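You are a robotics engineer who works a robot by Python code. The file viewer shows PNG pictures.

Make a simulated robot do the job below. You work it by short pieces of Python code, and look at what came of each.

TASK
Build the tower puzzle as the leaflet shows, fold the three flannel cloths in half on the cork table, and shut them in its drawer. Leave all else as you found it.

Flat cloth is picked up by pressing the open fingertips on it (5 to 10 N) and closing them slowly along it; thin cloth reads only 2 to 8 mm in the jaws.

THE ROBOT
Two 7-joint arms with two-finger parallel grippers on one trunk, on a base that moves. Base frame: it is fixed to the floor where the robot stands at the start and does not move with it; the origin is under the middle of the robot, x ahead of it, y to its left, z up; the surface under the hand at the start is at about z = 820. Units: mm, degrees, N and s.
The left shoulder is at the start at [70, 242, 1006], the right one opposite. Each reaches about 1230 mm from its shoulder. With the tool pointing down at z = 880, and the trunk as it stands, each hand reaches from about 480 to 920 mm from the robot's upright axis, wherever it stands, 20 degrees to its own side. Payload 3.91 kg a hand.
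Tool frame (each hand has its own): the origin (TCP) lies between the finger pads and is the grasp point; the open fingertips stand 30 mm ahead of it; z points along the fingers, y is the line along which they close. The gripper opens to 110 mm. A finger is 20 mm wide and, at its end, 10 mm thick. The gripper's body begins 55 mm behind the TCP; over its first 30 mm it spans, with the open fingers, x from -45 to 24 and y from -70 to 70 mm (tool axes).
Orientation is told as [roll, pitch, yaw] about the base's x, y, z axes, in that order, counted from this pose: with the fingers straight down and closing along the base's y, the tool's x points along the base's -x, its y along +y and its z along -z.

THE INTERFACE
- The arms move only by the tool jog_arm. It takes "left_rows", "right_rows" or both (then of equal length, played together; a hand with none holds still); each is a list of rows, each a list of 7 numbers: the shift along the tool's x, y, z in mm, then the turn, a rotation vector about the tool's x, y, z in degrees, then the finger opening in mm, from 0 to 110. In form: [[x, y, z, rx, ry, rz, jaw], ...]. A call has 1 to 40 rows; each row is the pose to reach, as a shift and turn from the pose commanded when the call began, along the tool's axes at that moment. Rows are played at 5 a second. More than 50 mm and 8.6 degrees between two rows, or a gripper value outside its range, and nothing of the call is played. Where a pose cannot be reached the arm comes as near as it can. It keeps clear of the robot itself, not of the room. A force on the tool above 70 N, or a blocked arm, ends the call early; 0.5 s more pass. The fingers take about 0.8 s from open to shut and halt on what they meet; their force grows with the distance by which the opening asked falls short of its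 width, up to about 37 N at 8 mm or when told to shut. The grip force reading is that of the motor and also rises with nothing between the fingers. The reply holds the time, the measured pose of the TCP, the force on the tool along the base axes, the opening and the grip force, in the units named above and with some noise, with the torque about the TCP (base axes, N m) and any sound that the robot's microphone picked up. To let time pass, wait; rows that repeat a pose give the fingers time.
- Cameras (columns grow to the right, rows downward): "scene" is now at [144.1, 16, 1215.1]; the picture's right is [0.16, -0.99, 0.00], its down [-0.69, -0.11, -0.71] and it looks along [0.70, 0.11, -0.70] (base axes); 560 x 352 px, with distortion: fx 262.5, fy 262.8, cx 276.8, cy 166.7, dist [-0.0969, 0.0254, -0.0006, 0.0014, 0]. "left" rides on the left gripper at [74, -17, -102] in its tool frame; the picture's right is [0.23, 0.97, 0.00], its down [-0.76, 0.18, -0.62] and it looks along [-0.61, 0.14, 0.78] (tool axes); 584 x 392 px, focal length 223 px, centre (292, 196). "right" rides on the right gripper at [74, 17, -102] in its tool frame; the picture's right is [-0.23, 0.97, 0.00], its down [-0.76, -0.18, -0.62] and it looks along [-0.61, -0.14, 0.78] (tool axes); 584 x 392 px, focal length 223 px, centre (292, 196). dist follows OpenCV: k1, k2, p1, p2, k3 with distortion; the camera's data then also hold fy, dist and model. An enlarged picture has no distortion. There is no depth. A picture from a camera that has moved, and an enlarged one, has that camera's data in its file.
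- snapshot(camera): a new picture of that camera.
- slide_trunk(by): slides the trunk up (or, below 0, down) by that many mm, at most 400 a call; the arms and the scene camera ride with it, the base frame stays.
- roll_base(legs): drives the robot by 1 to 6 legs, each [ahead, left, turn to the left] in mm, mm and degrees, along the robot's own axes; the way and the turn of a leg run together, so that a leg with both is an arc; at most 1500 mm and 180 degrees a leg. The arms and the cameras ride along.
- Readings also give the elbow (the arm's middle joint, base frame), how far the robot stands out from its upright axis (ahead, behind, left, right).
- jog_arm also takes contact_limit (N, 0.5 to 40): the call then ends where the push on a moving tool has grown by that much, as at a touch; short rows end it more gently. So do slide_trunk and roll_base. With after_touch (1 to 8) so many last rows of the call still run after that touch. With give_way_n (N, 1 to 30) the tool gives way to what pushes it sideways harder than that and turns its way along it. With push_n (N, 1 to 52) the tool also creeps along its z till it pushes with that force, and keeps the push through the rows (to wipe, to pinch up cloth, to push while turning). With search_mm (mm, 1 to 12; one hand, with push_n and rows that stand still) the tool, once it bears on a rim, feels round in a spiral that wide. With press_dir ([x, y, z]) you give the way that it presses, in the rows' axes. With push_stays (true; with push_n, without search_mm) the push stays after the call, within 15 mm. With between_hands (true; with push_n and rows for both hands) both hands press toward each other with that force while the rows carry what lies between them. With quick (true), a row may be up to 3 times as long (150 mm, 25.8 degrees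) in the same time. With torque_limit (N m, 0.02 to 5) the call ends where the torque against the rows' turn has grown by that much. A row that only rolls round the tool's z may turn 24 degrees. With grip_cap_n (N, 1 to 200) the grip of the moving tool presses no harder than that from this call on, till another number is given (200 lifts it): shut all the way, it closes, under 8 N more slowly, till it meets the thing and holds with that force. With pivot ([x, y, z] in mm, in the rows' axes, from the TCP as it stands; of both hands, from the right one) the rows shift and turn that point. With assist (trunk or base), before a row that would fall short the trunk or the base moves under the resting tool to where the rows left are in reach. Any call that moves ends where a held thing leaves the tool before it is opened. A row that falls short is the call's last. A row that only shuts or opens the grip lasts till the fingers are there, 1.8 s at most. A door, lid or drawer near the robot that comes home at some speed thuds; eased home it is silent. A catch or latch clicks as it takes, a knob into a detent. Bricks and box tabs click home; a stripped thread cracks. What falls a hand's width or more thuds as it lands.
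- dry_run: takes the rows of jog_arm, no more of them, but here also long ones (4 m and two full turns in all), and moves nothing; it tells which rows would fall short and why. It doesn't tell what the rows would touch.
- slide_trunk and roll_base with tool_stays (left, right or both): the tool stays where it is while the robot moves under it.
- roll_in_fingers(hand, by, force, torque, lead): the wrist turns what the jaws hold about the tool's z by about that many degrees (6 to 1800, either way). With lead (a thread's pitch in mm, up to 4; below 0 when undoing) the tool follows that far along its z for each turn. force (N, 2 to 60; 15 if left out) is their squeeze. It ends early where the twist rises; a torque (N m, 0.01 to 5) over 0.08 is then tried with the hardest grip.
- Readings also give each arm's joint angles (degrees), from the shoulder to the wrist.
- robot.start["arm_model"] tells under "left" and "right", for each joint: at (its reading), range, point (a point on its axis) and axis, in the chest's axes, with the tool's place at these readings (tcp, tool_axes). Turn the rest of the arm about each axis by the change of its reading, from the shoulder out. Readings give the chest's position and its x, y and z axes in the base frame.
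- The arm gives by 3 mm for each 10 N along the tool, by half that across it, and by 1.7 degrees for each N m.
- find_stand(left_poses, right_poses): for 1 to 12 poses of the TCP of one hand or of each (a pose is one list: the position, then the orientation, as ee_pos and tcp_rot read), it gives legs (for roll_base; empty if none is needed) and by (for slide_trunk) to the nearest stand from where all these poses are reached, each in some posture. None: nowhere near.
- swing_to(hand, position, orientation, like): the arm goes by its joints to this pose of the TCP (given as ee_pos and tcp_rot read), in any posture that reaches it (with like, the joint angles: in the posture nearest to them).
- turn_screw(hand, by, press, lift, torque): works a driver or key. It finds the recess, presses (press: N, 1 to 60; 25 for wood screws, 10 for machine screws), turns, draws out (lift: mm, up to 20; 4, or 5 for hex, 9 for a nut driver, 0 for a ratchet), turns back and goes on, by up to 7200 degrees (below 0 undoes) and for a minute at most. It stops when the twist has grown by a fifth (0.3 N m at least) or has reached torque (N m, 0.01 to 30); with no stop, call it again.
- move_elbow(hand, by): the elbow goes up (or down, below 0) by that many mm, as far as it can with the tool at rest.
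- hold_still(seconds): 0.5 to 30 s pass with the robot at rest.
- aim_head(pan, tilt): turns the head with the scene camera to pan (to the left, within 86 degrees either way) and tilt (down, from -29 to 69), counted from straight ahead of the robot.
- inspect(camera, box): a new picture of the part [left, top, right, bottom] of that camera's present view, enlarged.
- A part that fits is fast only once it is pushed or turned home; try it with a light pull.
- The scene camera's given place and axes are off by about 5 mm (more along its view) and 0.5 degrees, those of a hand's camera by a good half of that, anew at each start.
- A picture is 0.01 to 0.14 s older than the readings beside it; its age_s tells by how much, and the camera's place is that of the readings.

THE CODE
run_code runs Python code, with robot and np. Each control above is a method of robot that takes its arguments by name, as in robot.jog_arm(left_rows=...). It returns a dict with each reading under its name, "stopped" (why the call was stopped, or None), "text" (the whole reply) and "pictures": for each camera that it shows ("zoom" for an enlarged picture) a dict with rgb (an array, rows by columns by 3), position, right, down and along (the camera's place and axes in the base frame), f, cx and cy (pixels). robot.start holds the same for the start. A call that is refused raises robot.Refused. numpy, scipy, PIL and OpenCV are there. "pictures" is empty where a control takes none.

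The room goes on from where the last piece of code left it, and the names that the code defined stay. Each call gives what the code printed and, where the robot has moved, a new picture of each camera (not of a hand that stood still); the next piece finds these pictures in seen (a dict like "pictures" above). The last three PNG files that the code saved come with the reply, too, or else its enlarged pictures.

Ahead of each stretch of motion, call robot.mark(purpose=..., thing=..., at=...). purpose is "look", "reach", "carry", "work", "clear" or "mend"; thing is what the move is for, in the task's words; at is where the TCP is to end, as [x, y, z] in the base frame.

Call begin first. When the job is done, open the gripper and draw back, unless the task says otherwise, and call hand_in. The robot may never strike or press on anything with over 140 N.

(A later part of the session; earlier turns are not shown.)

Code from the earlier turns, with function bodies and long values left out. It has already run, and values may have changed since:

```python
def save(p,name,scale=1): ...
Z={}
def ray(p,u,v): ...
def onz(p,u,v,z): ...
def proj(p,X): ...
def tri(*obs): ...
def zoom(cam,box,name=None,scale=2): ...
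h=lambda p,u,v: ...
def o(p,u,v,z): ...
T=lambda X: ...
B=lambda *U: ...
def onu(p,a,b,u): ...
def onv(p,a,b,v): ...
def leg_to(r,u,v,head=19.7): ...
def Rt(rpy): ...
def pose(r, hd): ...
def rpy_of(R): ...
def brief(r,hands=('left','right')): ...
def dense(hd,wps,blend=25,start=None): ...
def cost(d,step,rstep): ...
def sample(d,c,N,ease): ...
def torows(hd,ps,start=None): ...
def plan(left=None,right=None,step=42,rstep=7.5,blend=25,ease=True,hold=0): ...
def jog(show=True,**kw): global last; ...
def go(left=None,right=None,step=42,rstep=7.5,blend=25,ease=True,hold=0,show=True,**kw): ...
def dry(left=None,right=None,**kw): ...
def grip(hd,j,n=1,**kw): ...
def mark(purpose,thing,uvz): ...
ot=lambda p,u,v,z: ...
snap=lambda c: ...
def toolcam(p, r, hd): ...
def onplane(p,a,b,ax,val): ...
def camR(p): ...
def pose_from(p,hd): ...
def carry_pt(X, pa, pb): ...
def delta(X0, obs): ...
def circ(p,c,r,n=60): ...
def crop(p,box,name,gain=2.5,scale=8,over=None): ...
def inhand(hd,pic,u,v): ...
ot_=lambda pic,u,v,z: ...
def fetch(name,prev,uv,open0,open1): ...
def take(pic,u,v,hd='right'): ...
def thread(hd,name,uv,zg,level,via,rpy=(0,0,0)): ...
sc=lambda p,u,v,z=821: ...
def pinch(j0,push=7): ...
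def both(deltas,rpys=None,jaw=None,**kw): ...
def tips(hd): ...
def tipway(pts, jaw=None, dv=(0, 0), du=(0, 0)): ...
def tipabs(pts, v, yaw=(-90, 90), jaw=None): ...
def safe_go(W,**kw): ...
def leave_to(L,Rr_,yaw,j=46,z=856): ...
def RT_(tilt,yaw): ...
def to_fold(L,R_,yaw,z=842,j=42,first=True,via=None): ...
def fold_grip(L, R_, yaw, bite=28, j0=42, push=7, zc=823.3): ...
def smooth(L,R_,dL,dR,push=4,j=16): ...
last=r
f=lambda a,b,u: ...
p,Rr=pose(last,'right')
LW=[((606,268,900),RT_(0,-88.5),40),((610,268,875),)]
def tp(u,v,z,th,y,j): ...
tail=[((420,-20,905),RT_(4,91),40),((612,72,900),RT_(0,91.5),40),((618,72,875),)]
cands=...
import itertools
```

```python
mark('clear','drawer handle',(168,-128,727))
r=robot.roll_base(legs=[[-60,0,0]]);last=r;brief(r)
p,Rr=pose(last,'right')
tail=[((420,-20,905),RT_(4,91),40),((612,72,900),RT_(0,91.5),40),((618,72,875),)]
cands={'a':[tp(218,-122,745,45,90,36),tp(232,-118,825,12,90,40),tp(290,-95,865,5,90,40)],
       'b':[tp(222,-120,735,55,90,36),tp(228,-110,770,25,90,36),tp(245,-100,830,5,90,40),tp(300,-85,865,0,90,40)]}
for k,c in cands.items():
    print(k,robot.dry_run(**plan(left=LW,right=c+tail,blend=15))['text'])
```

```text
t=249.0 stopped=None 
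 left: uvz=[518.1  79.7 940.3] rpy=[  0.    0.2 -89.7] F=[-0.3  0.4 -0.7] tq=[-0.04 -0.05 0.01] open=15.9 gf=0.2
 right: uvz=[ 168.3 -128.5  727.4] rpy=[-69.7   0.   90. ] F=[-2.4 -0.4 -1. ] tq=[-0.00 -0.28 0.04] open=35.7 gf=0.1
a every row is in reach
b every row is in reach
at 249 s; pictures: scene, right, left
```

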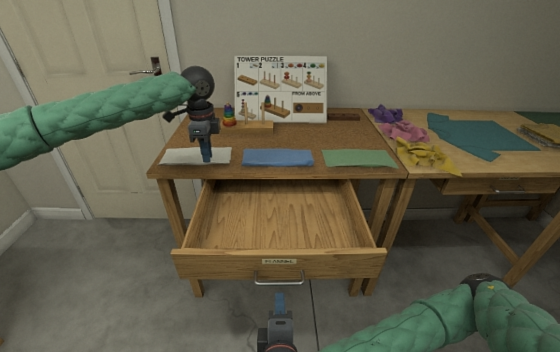

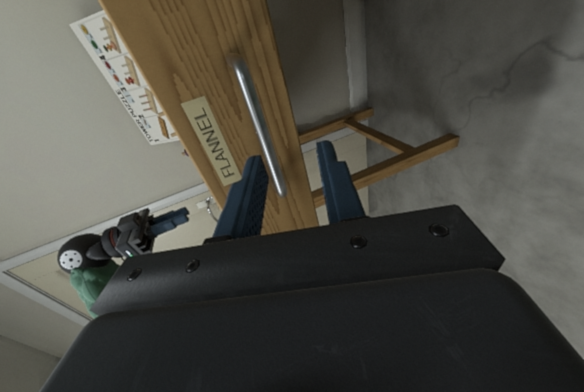

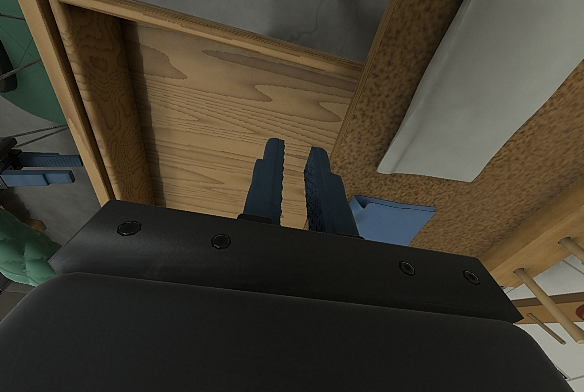

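```python
Lp=seen['left']; print('floor/front edge',[onu(Lp,a,b,294) for a,b in ((146,100),(156,160))],'front inner top',onu(Lp,88,100,294))
mark('reach','white flannel cloth',(618,72,875))
r=safe_go(dict(right=cands['a']+[((360,-55,905),RT_(4,91),40)]),blend=15)
el=T(last['right_elbow']);print('elbow',el)
if el[2]>900:
    r=safe_go(dict(left=LW,right=tail[1:]),blend=25);print('elbow',T(last['right_elbow']))
    Z['fl']=zoom('left',[200,60,470,240],'a.png');Z['fr']=zoom('right',[120,60,390,240],'c.png')
```

```text
floor/front edge [array([294. ,  -1.1, 663.5]), array([ 294. , -114.9,  662.1])] front inner top [294.   31.1 779.9]
t=252.0 stopped=None 
 right: uvz=[360.  -55.1 905.7] rpy=[-4.1  0.2 91. ] F=[0.  0.1 0.2] tq=[0.01 -0.00 0.00] open=38.6 gf=0.0
  >> right joints allow a turn about the tool's z of: [180.0, -170.0]
elbow [ 296.3 -549.  1020. ]
t=254.3 stopped=None 
 left: uvz=[610.1 268.2 875. ] rpy=[  0.    0.  -88.8] F=[ 0.4  0.4 -0.8] tq=[-0.05 0.04 0.02] open=38.9 gf=0.0
 right: uvz=[617.8  72.7 875.4] rpy=[ 0.   0.  91.4] F=[ 0.4 -0.1  0.2] tq=[0.02 0.03 -0.01] open=38.6 gf=0.1
  >> left joints allow a turn about the tool's z of: [110.0, -220.0] | right joints allow a turn about the tool's z of: [210.0, -140.0]
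elbow [ 331.1 -348.  1035. ]
at 254 s; pictures: scene, right, left, a.png, c.png
```

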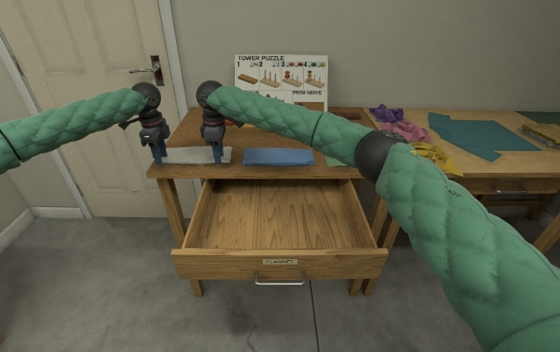

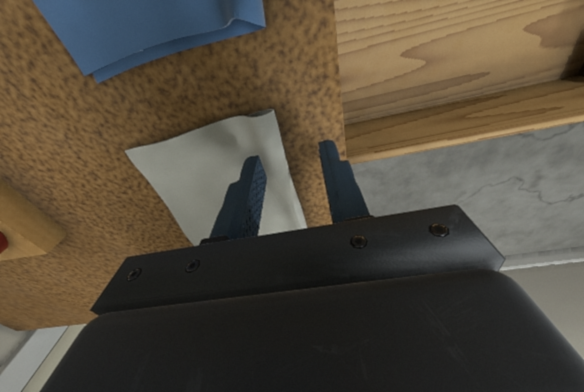

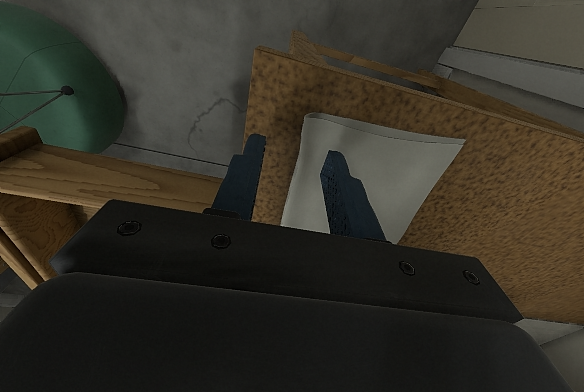

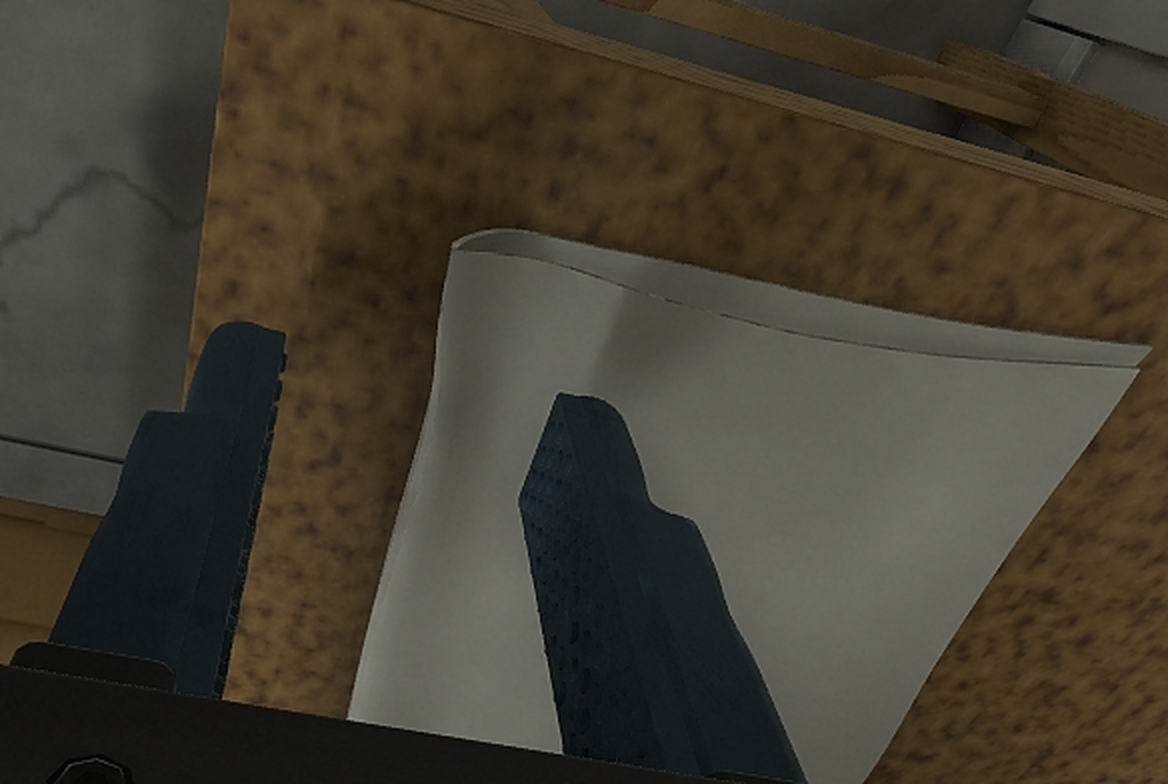

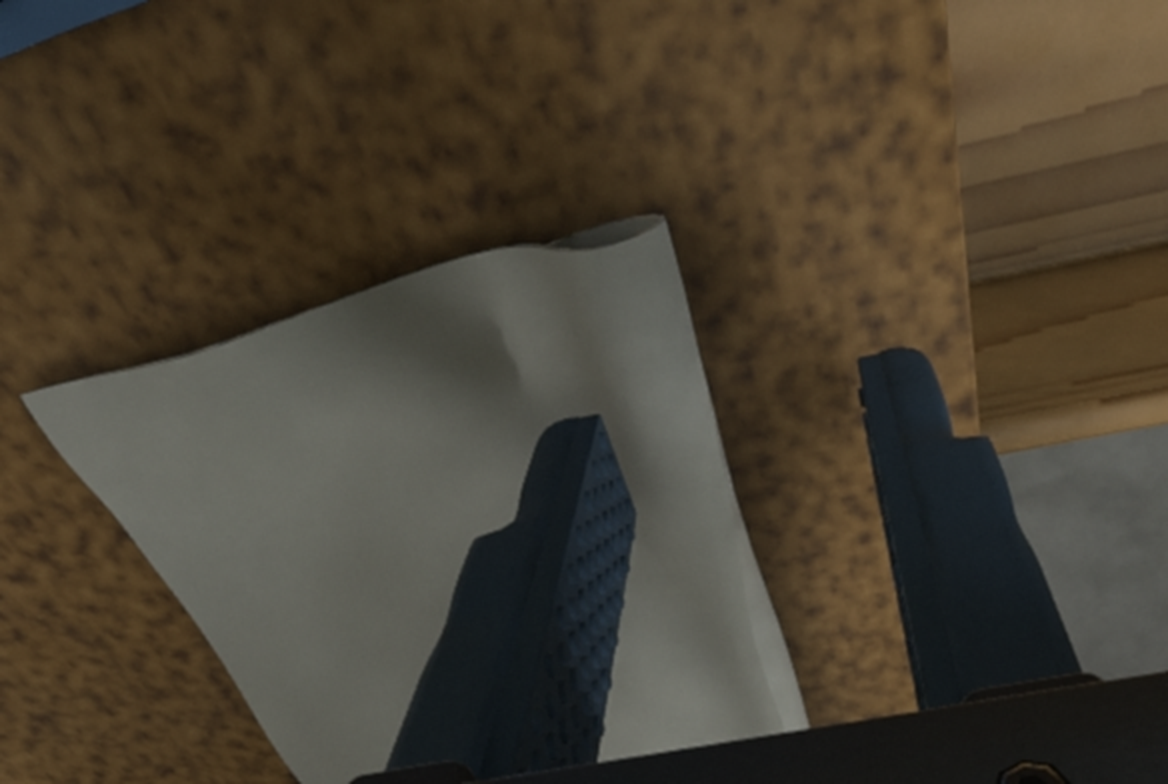

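```python
print('L fold',[ot('fl',*q,828) for q in ((452,245),(432,380),(405,500))],'edge',[ot('fl',*q,824) for q in ((1138,368),(1050,490))])
print('R fold',[ot('fr',*q,828) for q in ((665,216),(715,410),(745,530))],'edge',[ot('fr',*q,824) for q in ((22,396),(120,520))])
Rp=seen['right']
print('blue L',T(onz(Rp,265,26,823)),T(onz(Rp,82,74,824)),T(onz(Rp,97,83,822)))
Z['dr2']=zoom('scene',[160,160,400,310],'b.png');Z['dr_r']=zoom('right',[330,0,584,170],'a.png')
```

```text
L fold [array([611.6, 294.2, 828. ]), array([614.7, 271.6, 828. ]), array([616.4, 247.2, 828. ])] edge [array([732. , 302.1, 824. ]), array([733.7, 277. , 824. ])]
R fold [array([623.6,  43.1, 828. ]), array([623.4,  76.8, 828. ]), array([623.5, 102.7, 828. ])] edge [array([743. ,  51.2, 824. ]), array([741.9,  78.5, 824. ])]
blue L [617.6  -0.2 823. ] [734.6  -0.4 824. ] [730.9   6.  822. ]
at 254 s; pictures: b.png, a.png
```

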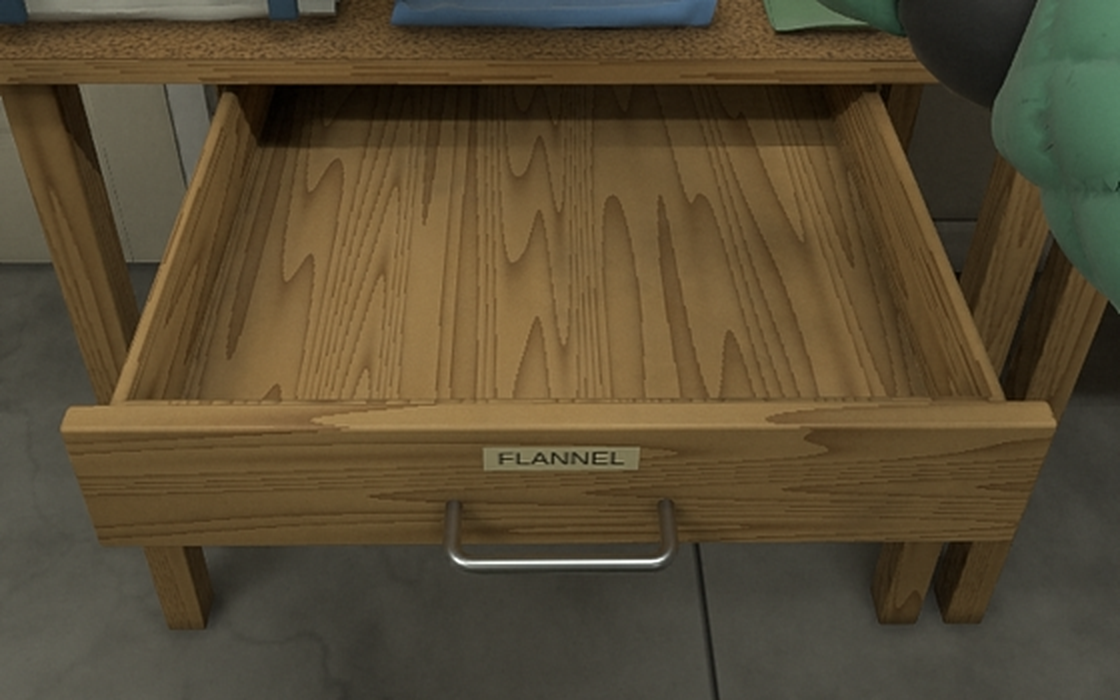

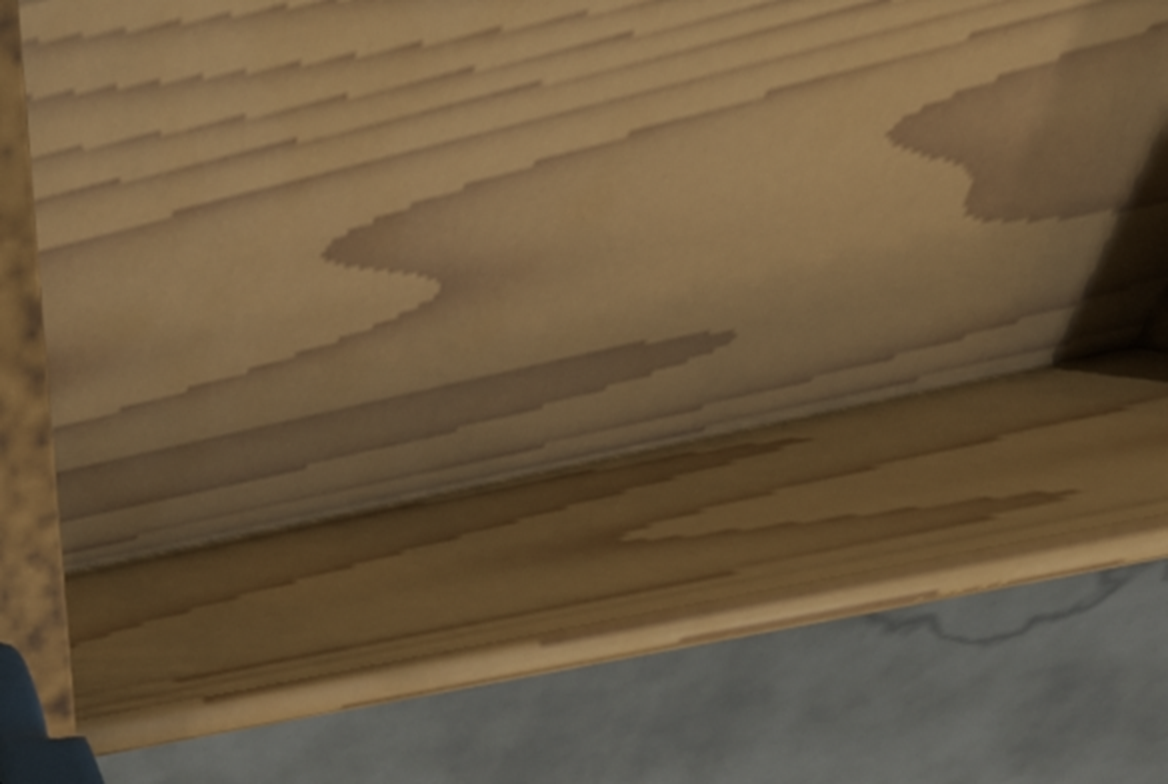

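```python
for a,b in (((322,254),(312,254)),((887,134),(277,384)),((735,336),(230,359))):
    X,e=tri(h(Z['dr_r'],*a),h(Z['dr2'],*b));print('floor',T(X),e)
print('inner corner',ot('dr_r',1148,345,699),'wall foot',ot('dr_r',300,530,699))
def fold_grip2(L,R_,yaw,roll=(28,28),j0=40):
    # L,R_: (u of the far pad, v)
    H_=(('left',L,yaw[0],roll[0]),('right',R_,yaw[1],roll[1]))
    def ps(u,v,y,j,th,z):
        R2=RT_(th,y); return (np.array([u,v,z])-30*R2[:,2],R2,j)
    go(**{hd:[ps(q[0]-j0/2,q[1],y,j0,0,826.5)] for hd,q,y,d in H_},step=10,show=False)
    rows={}
    for hd,q,y,d in H_:
        u=q[0]-j0/2; z=tips(hd)[0][2]
        seq=[ps(u,q[1],y,j0,0,z)]*3+[ps(u+d*k/5,q[1],y,j0,3.0*k/5,z-0.2*k) for k in range(1,6)]
        for j in np.arange(j0-4,11.9,-4):
            th=np.degrees(np.arctan(2.6/(j+9))); seq.append(ps(u+d,q[1],y,j,th,z-1))
        seq+=[ps(u+d,q[1],y,0,7,z-1)]*2
        rows[hd+'_rows']=torows(hd,seq)
    return jog(**rows,push_n=6)
mark('reach','white flannel cloth',(638,269,852))
r=fold_grip2((630,269),(639,72),(-87.5,92.5))
Z['fl']=zoom('left',[200,60,470,240],'a.png');Z['fr']=zoom('right',[120,60,390,240],'c.png')
Z['cw']=zoom('scene',[145,130,240,190],'b.png')
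```

```text
floor [496.7  54.6 703.2] [2.16455532570405, 2.16455532570404]
floor [379.1  56.8 703. ] [2.4926738150116496, 2.4926738150116736]
floor [398.6  92.  703.5] [2.1957131703416337, 2.1957131703417065]
inner corner [296.5 113.7 699. ] wall foot [495.4 118.1 699. ]
t=259.1 stopped=None 
 left: uvz=[634.3 269.3 851.6] rpy=[  6.9  -0.1 -87.1] F=[-1.4  0.3  6.2] tq=[0.05 0.08 0.01] open=8.4 gf=37.2
 right: uvz=[643.   73.1 852.3] rpy=[-7.   0.7 92.8] F=[-0.8  0.4  6.8] tq=[0.06 0.03 0.03] open=7.8 gf=23.0
  >> left joints allow a turn about the tool's z of: [110.0, -230.0] | right joints allow a turn about the tool's z of: [210.0, -140.0]
at 260 s; pictures: scene, right, left, a.png, c.png, b.png
```

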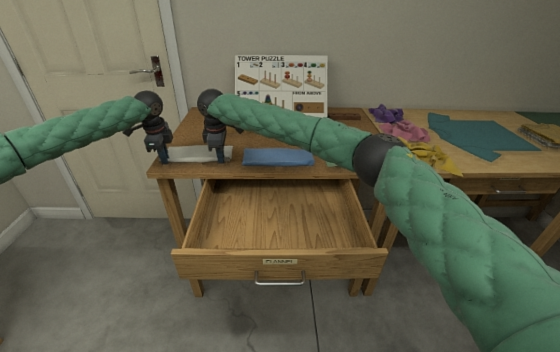

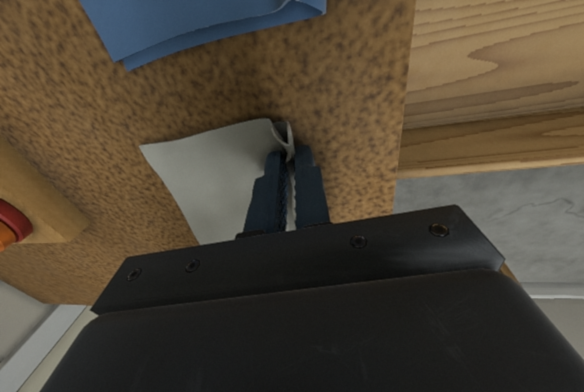

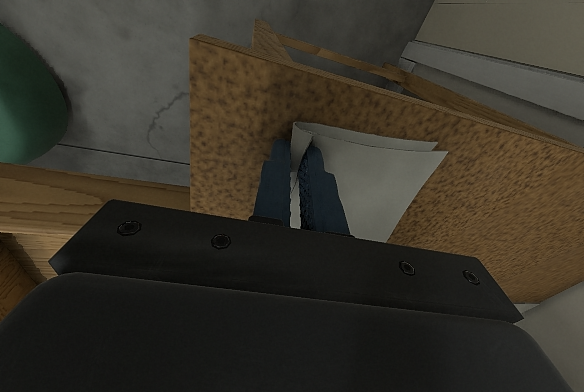

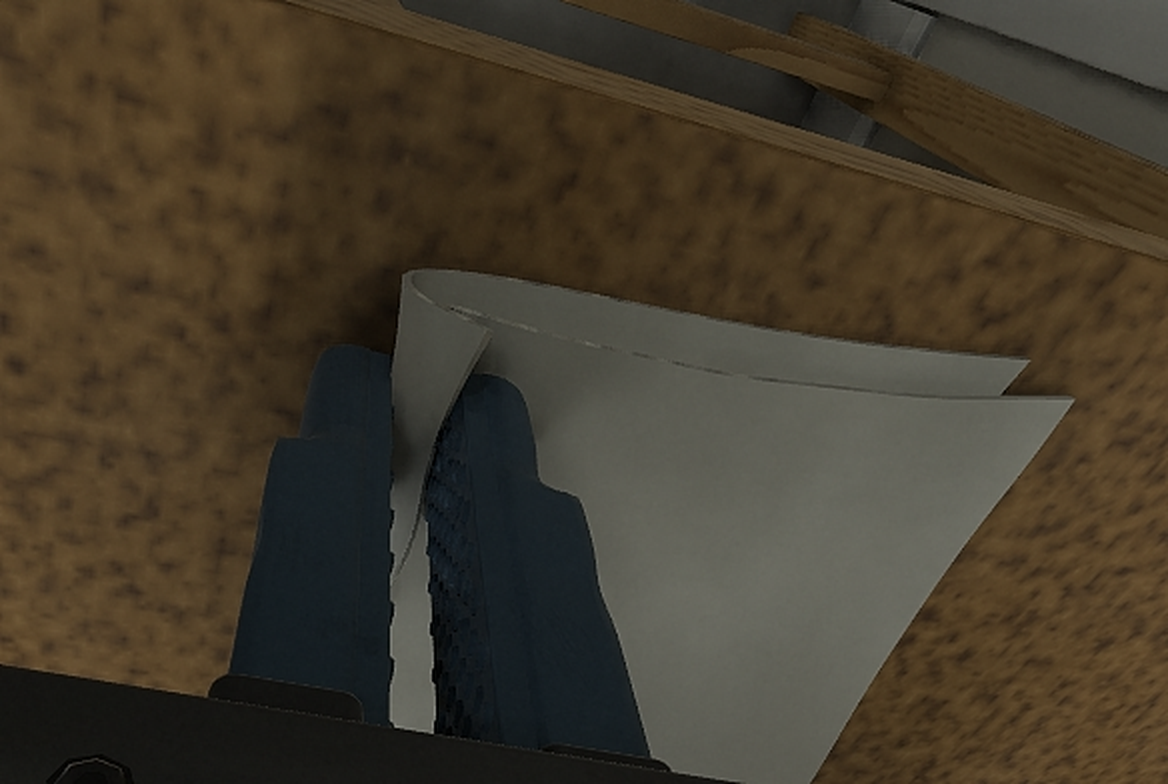

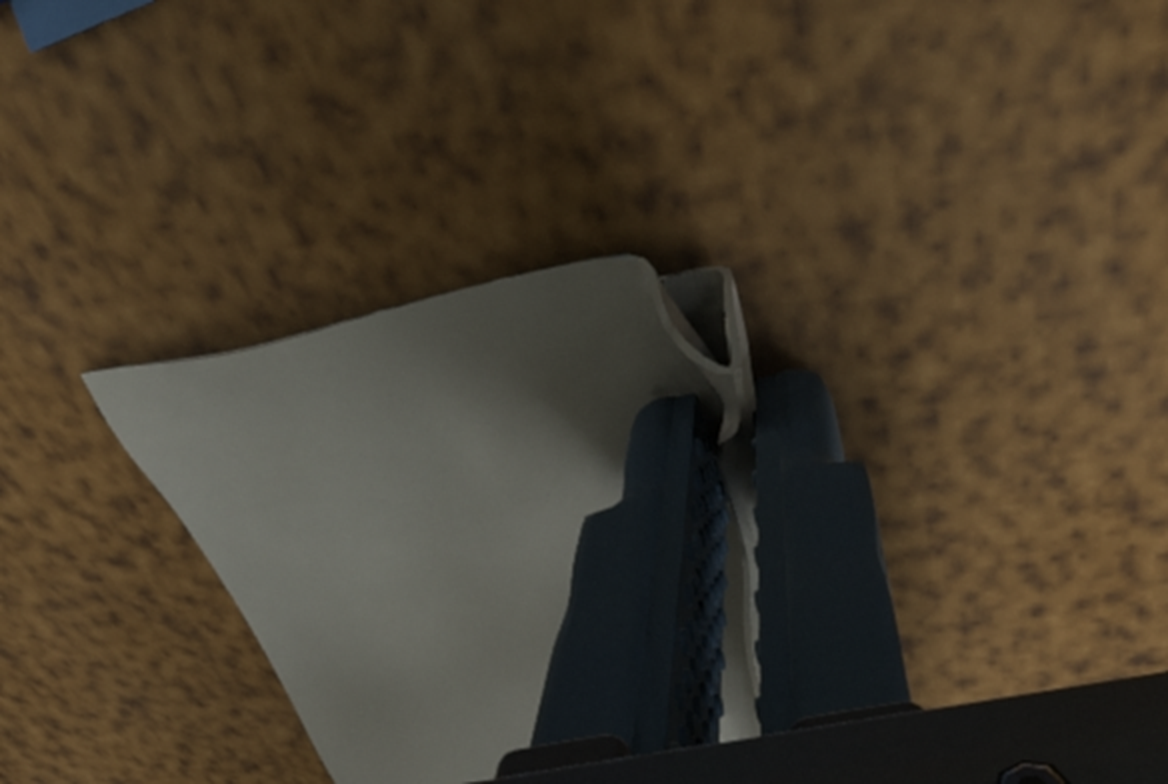

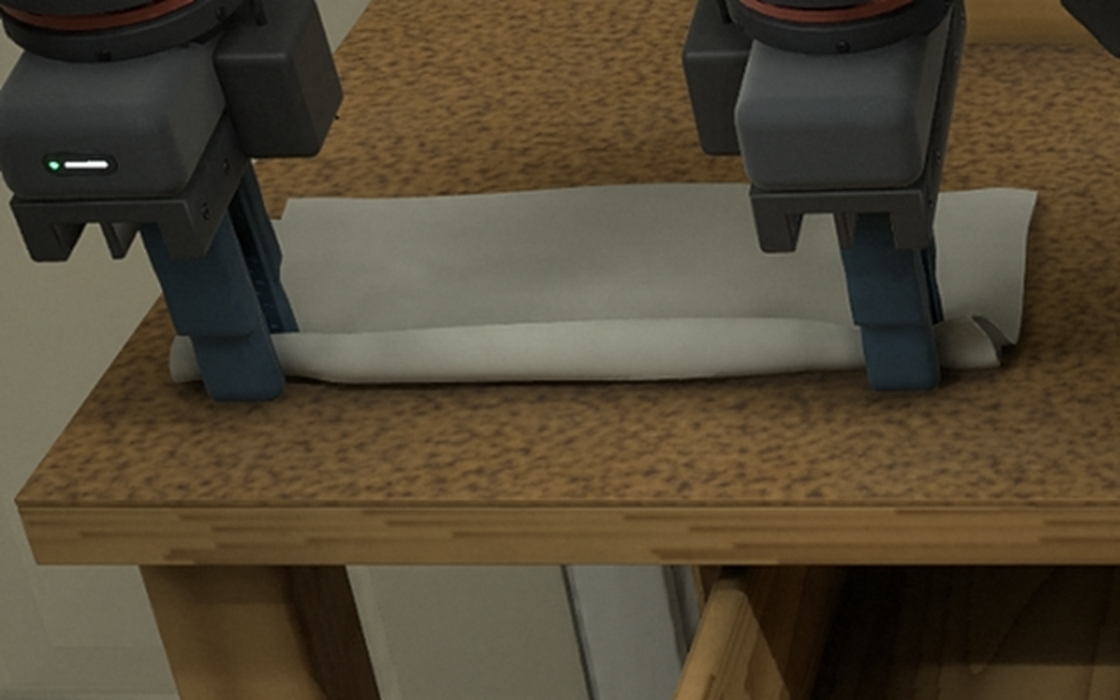

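```python
tl,tr=tips('left')[0],tips('right')[0];print(tl,tr)
sep=np.linalg.norm(tl-tr)
def carry_way(vL,u_end=545):
    tl,tr=tips('left')[0],tips('right')[0]; sep=np.linalg.norm((tl-tr)[:2]); W={}
    for hd,t,v,y in (('left',tl,vL,-90),('right',tr,vL-sep,90)):
        y0=rpy_of(pose(last,hd)[1])[2]
        W[hd]=[tp(t[0]+3,t[1],840,5,y0,0),tp(t[0]+8,t[1],945,0,y0,0),tp(570,t[1]+0.3*(v-t[1]),955,0,(y0+y)/2,0),tp(u_end,v,950,0,y,0),tp(u_end,v,880,0,y,0)]
    return W,(vL,vL-sep)
W,VV=carry_way(76)
mark('carry','white flannel cloth',(390,76,745))
r=safe_go(W,step=22,blend=30)
Z['fl']=zoom('left',[170,30,430,220],'a.png');Z['fr']=zoom('right',[160,30,420,220],'c.png')
Z['cw']=zoom('scene',[170,130,330,230],'b.png')
```

```text
[637.9 269.5 821.8] [646.7  72.9 822.5]
t=264.6 stopped=None 
 left: uvz=[543.6  76.3 906.5] rpy=[  0.2  -0.1 -90. ] F=[ 0.2 -1.7 -0.3] tq=[-0.06 0.02 0.01] open=2.9 gf=16.2
 right: uvz=[ 544.7 -121.2  906.5] rpy=[ 0.  -0.3 89.9] F=[0.2 1.8 0.1] tq=[0.04 0.01 0.02] open=2.3 gf=37.0
  >> left joints allow a turn about the tool's z of: [130.0, -210.0] | right joints allow a turn about the tool's z of: [200.0, -140.0]
at 266 s; pictures: scene, right, left, a.png, c.png, b.png
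```

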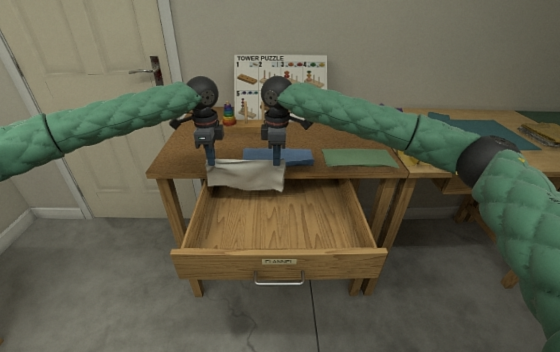

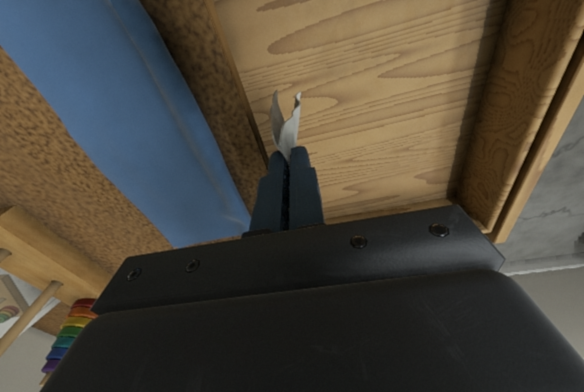

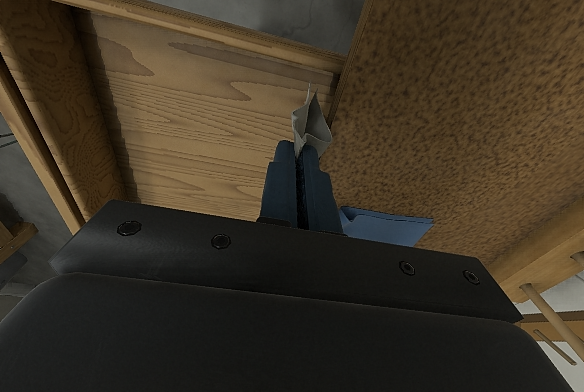

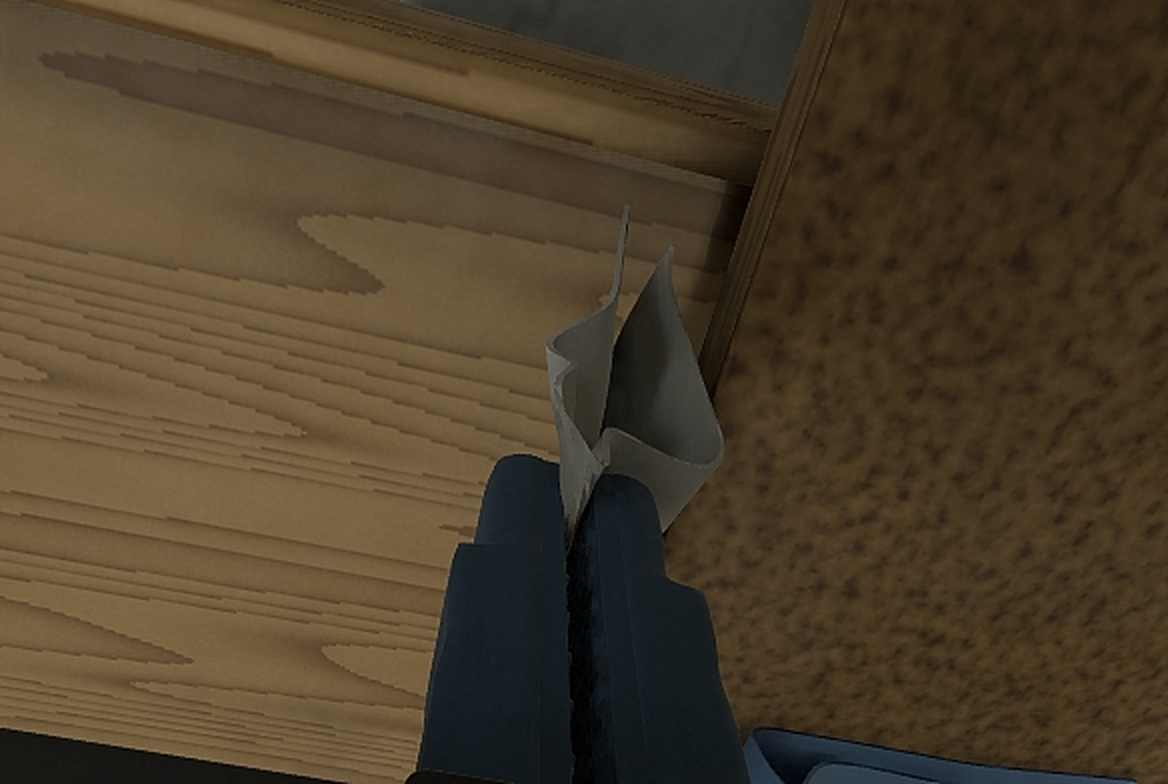

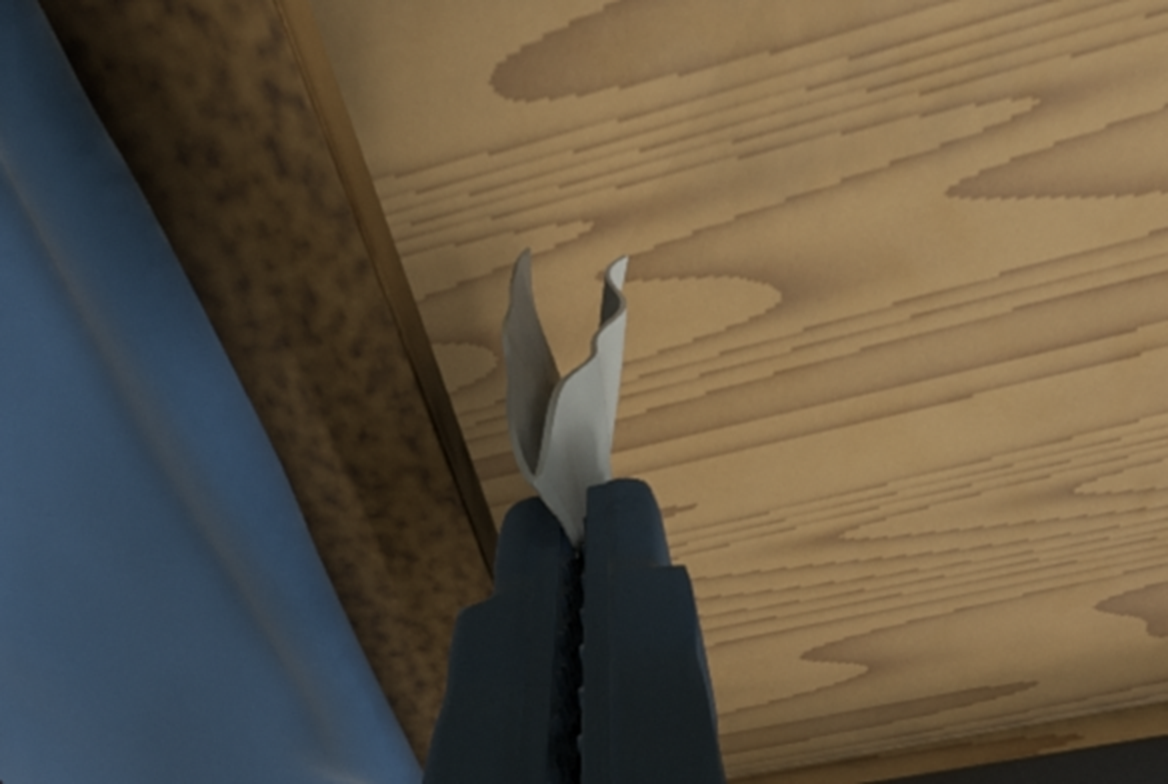

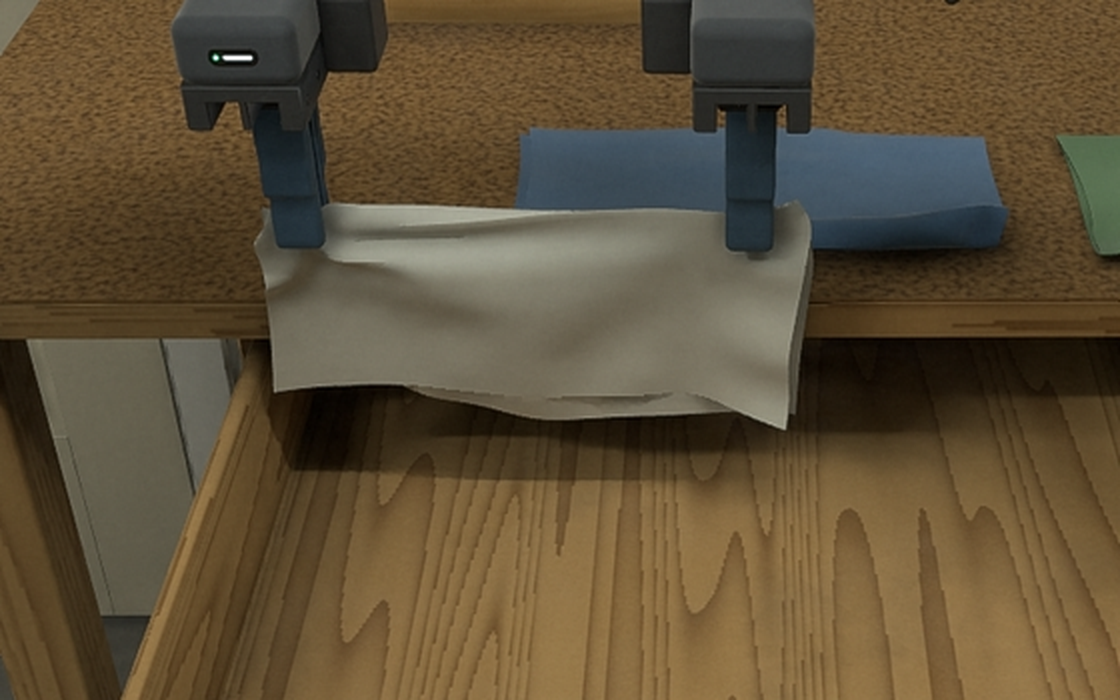

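```python
def dlay(dz=0): return [(551,826+dz,0),(522,809+dz,3),(485,790+dz,7),(445,757+dz,11),(417,728+dz,14),(405,714+dz,15)]
W=tipabs(dlay(),(76,-120.5))
r=safe_go(W,step=15,blend=12)
Z['fl']=zoom('left',[230,60,500,240],'a.png');Z['fr']=zoom('right',[90,60,360,240],'c.png')
Z['cw']=zoom('scene',[170,165,330,265],'b.png')
```

```text
t=269.7 stopped=None 
 left: uvz=[397.6  77.1 743.6] rpy=[ 14.6  -0.1 -90.2] F=[ 0.3 -0.9 -0.5] tq=[-0.11 0.04 -0.03] open=2.9 gf=15.5
 right: uvz=[ 396.8 -120.4  743.9] rpy=[-14.9   0.1  90.2] F=[0.2 1.4 0.8] tq=[0.04 -0.01 0.03] open=2.3 gf=37.2
  >> left joints allow a turn about the tool's z of: [160.0, -200.0] | right joints allow a turn about the tool's z of: [200.0, -180.0]
at 270 s; pictures: scene, right, left, a.png, c.png, b.png
```

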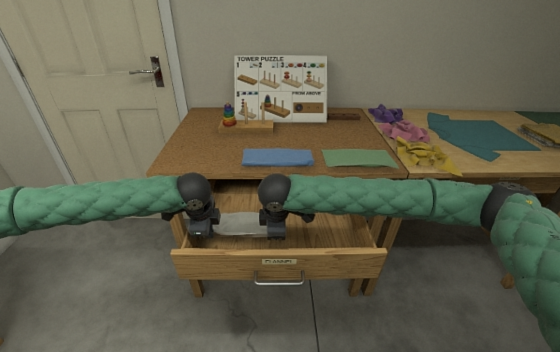

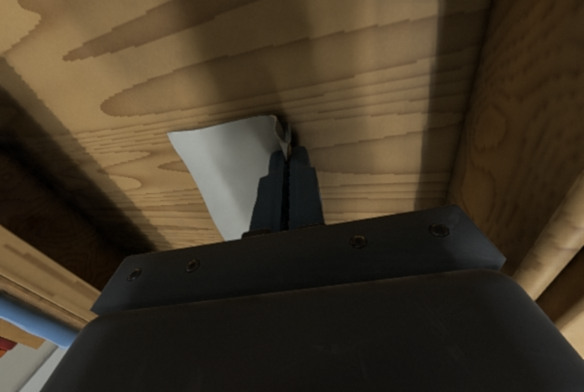

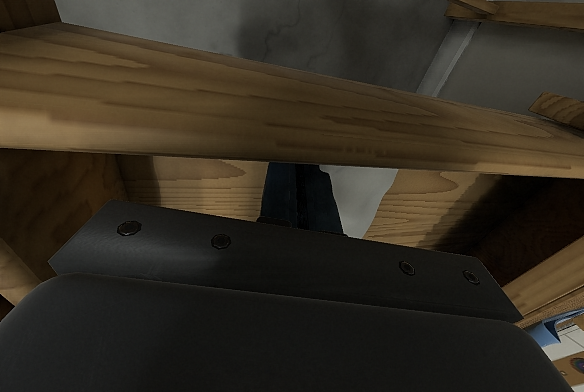

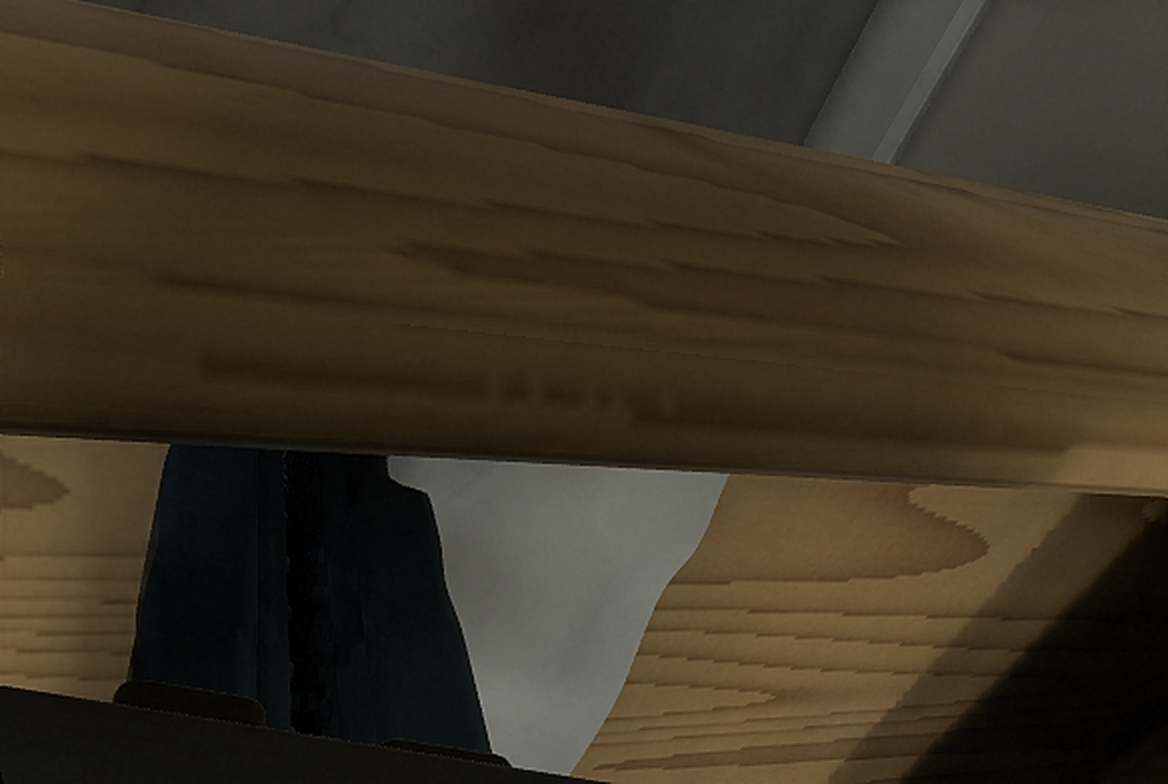

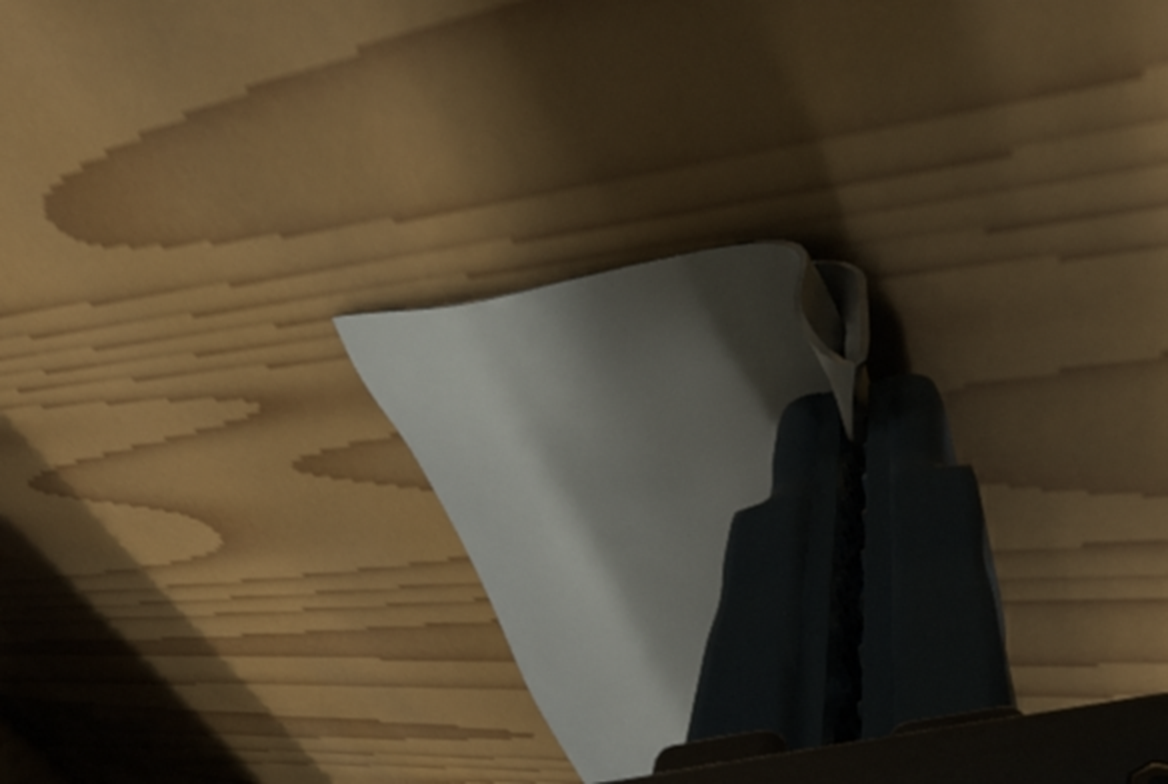

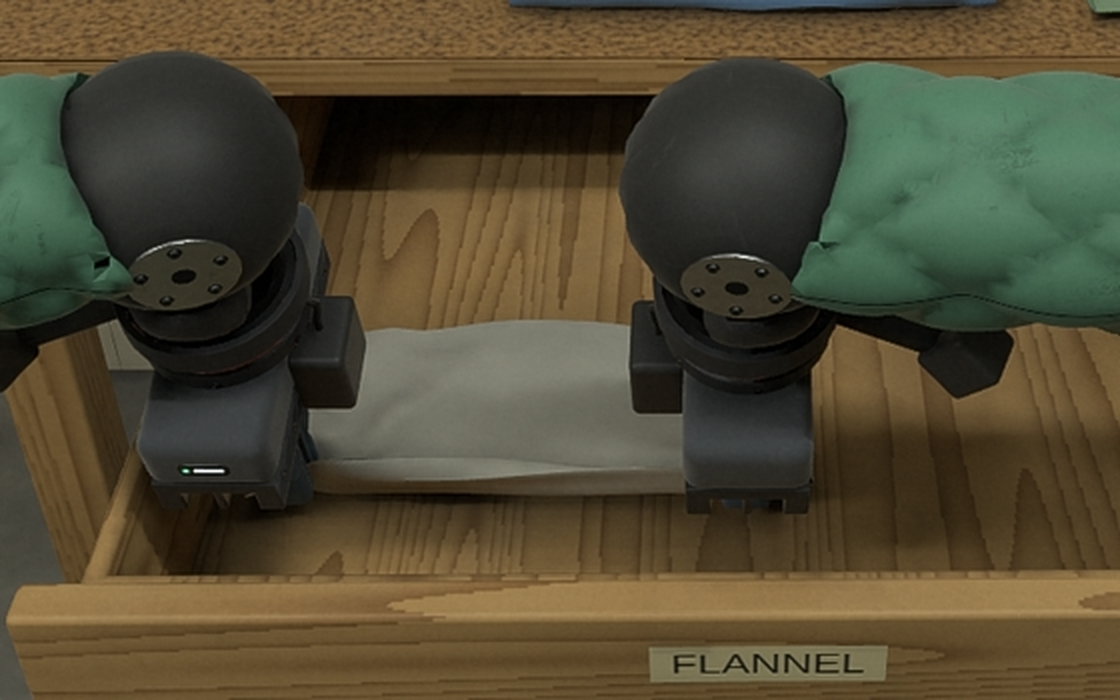

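```python
def out_to(L,R_,yaw,name):
    W={}
    for hd,q,y in (('left',L,yaw[0]),('right',R_,yaw[1])):
        p,Rr=pose(last,hd)
        W[hd]=[(p-45*Rr[:,2],Rr,24),((410,p[1]+0.1*(q[1]-p[1]),890),RT_(4,y),34),((q[0]-25,q[1]+0.05*(p[1]-q[1]),900),RT_(0,y),40),((q[0]-20,q[1],875),)]
    mark('reach',name,(L[0]-20,L[1],875))
    return safe_go(W,blend=25,step=38)
mark('clear','white flannel cloth',(385,77,790))
r=grip('both',20,show=False)
r=out_to((628,-315),(627,-511),(-90,90),'green flannel cloth')
Z['fl']=zoom('left',[200,60,470,240],'a.png');Z['fr']=zoom('right',[120,60,390,240],'c.png')
Z['cw']=zoom('scene',[170,175,330,275],'b.png')
```

```text
t=275.0 stopped=None 
 left: uvz=[ 606.7 -316.3  875.1] rpy=[  0.4   0.2 -90.2] F=[ 0.2  0.2 -0.5] tq=[-0.02 -0.00 0.01] open=40.9 gf=0.0
 right: uvz=[ 605.8 -512.   874.7] rpy=[-0.4 -0.1 89.7] F=[ 0.3 -0.1  0.2] tq=[0.01 0.02 0.00] open=40.3 gf=0.0
  >> left joints allow a turn about the tool's z of: [140.0, -200.0] | right joints allow a turn about the tool's z of: [230.0, -110.0]
at 275 s; pictures: scene, right, left, a.png, c.png, b.png
```

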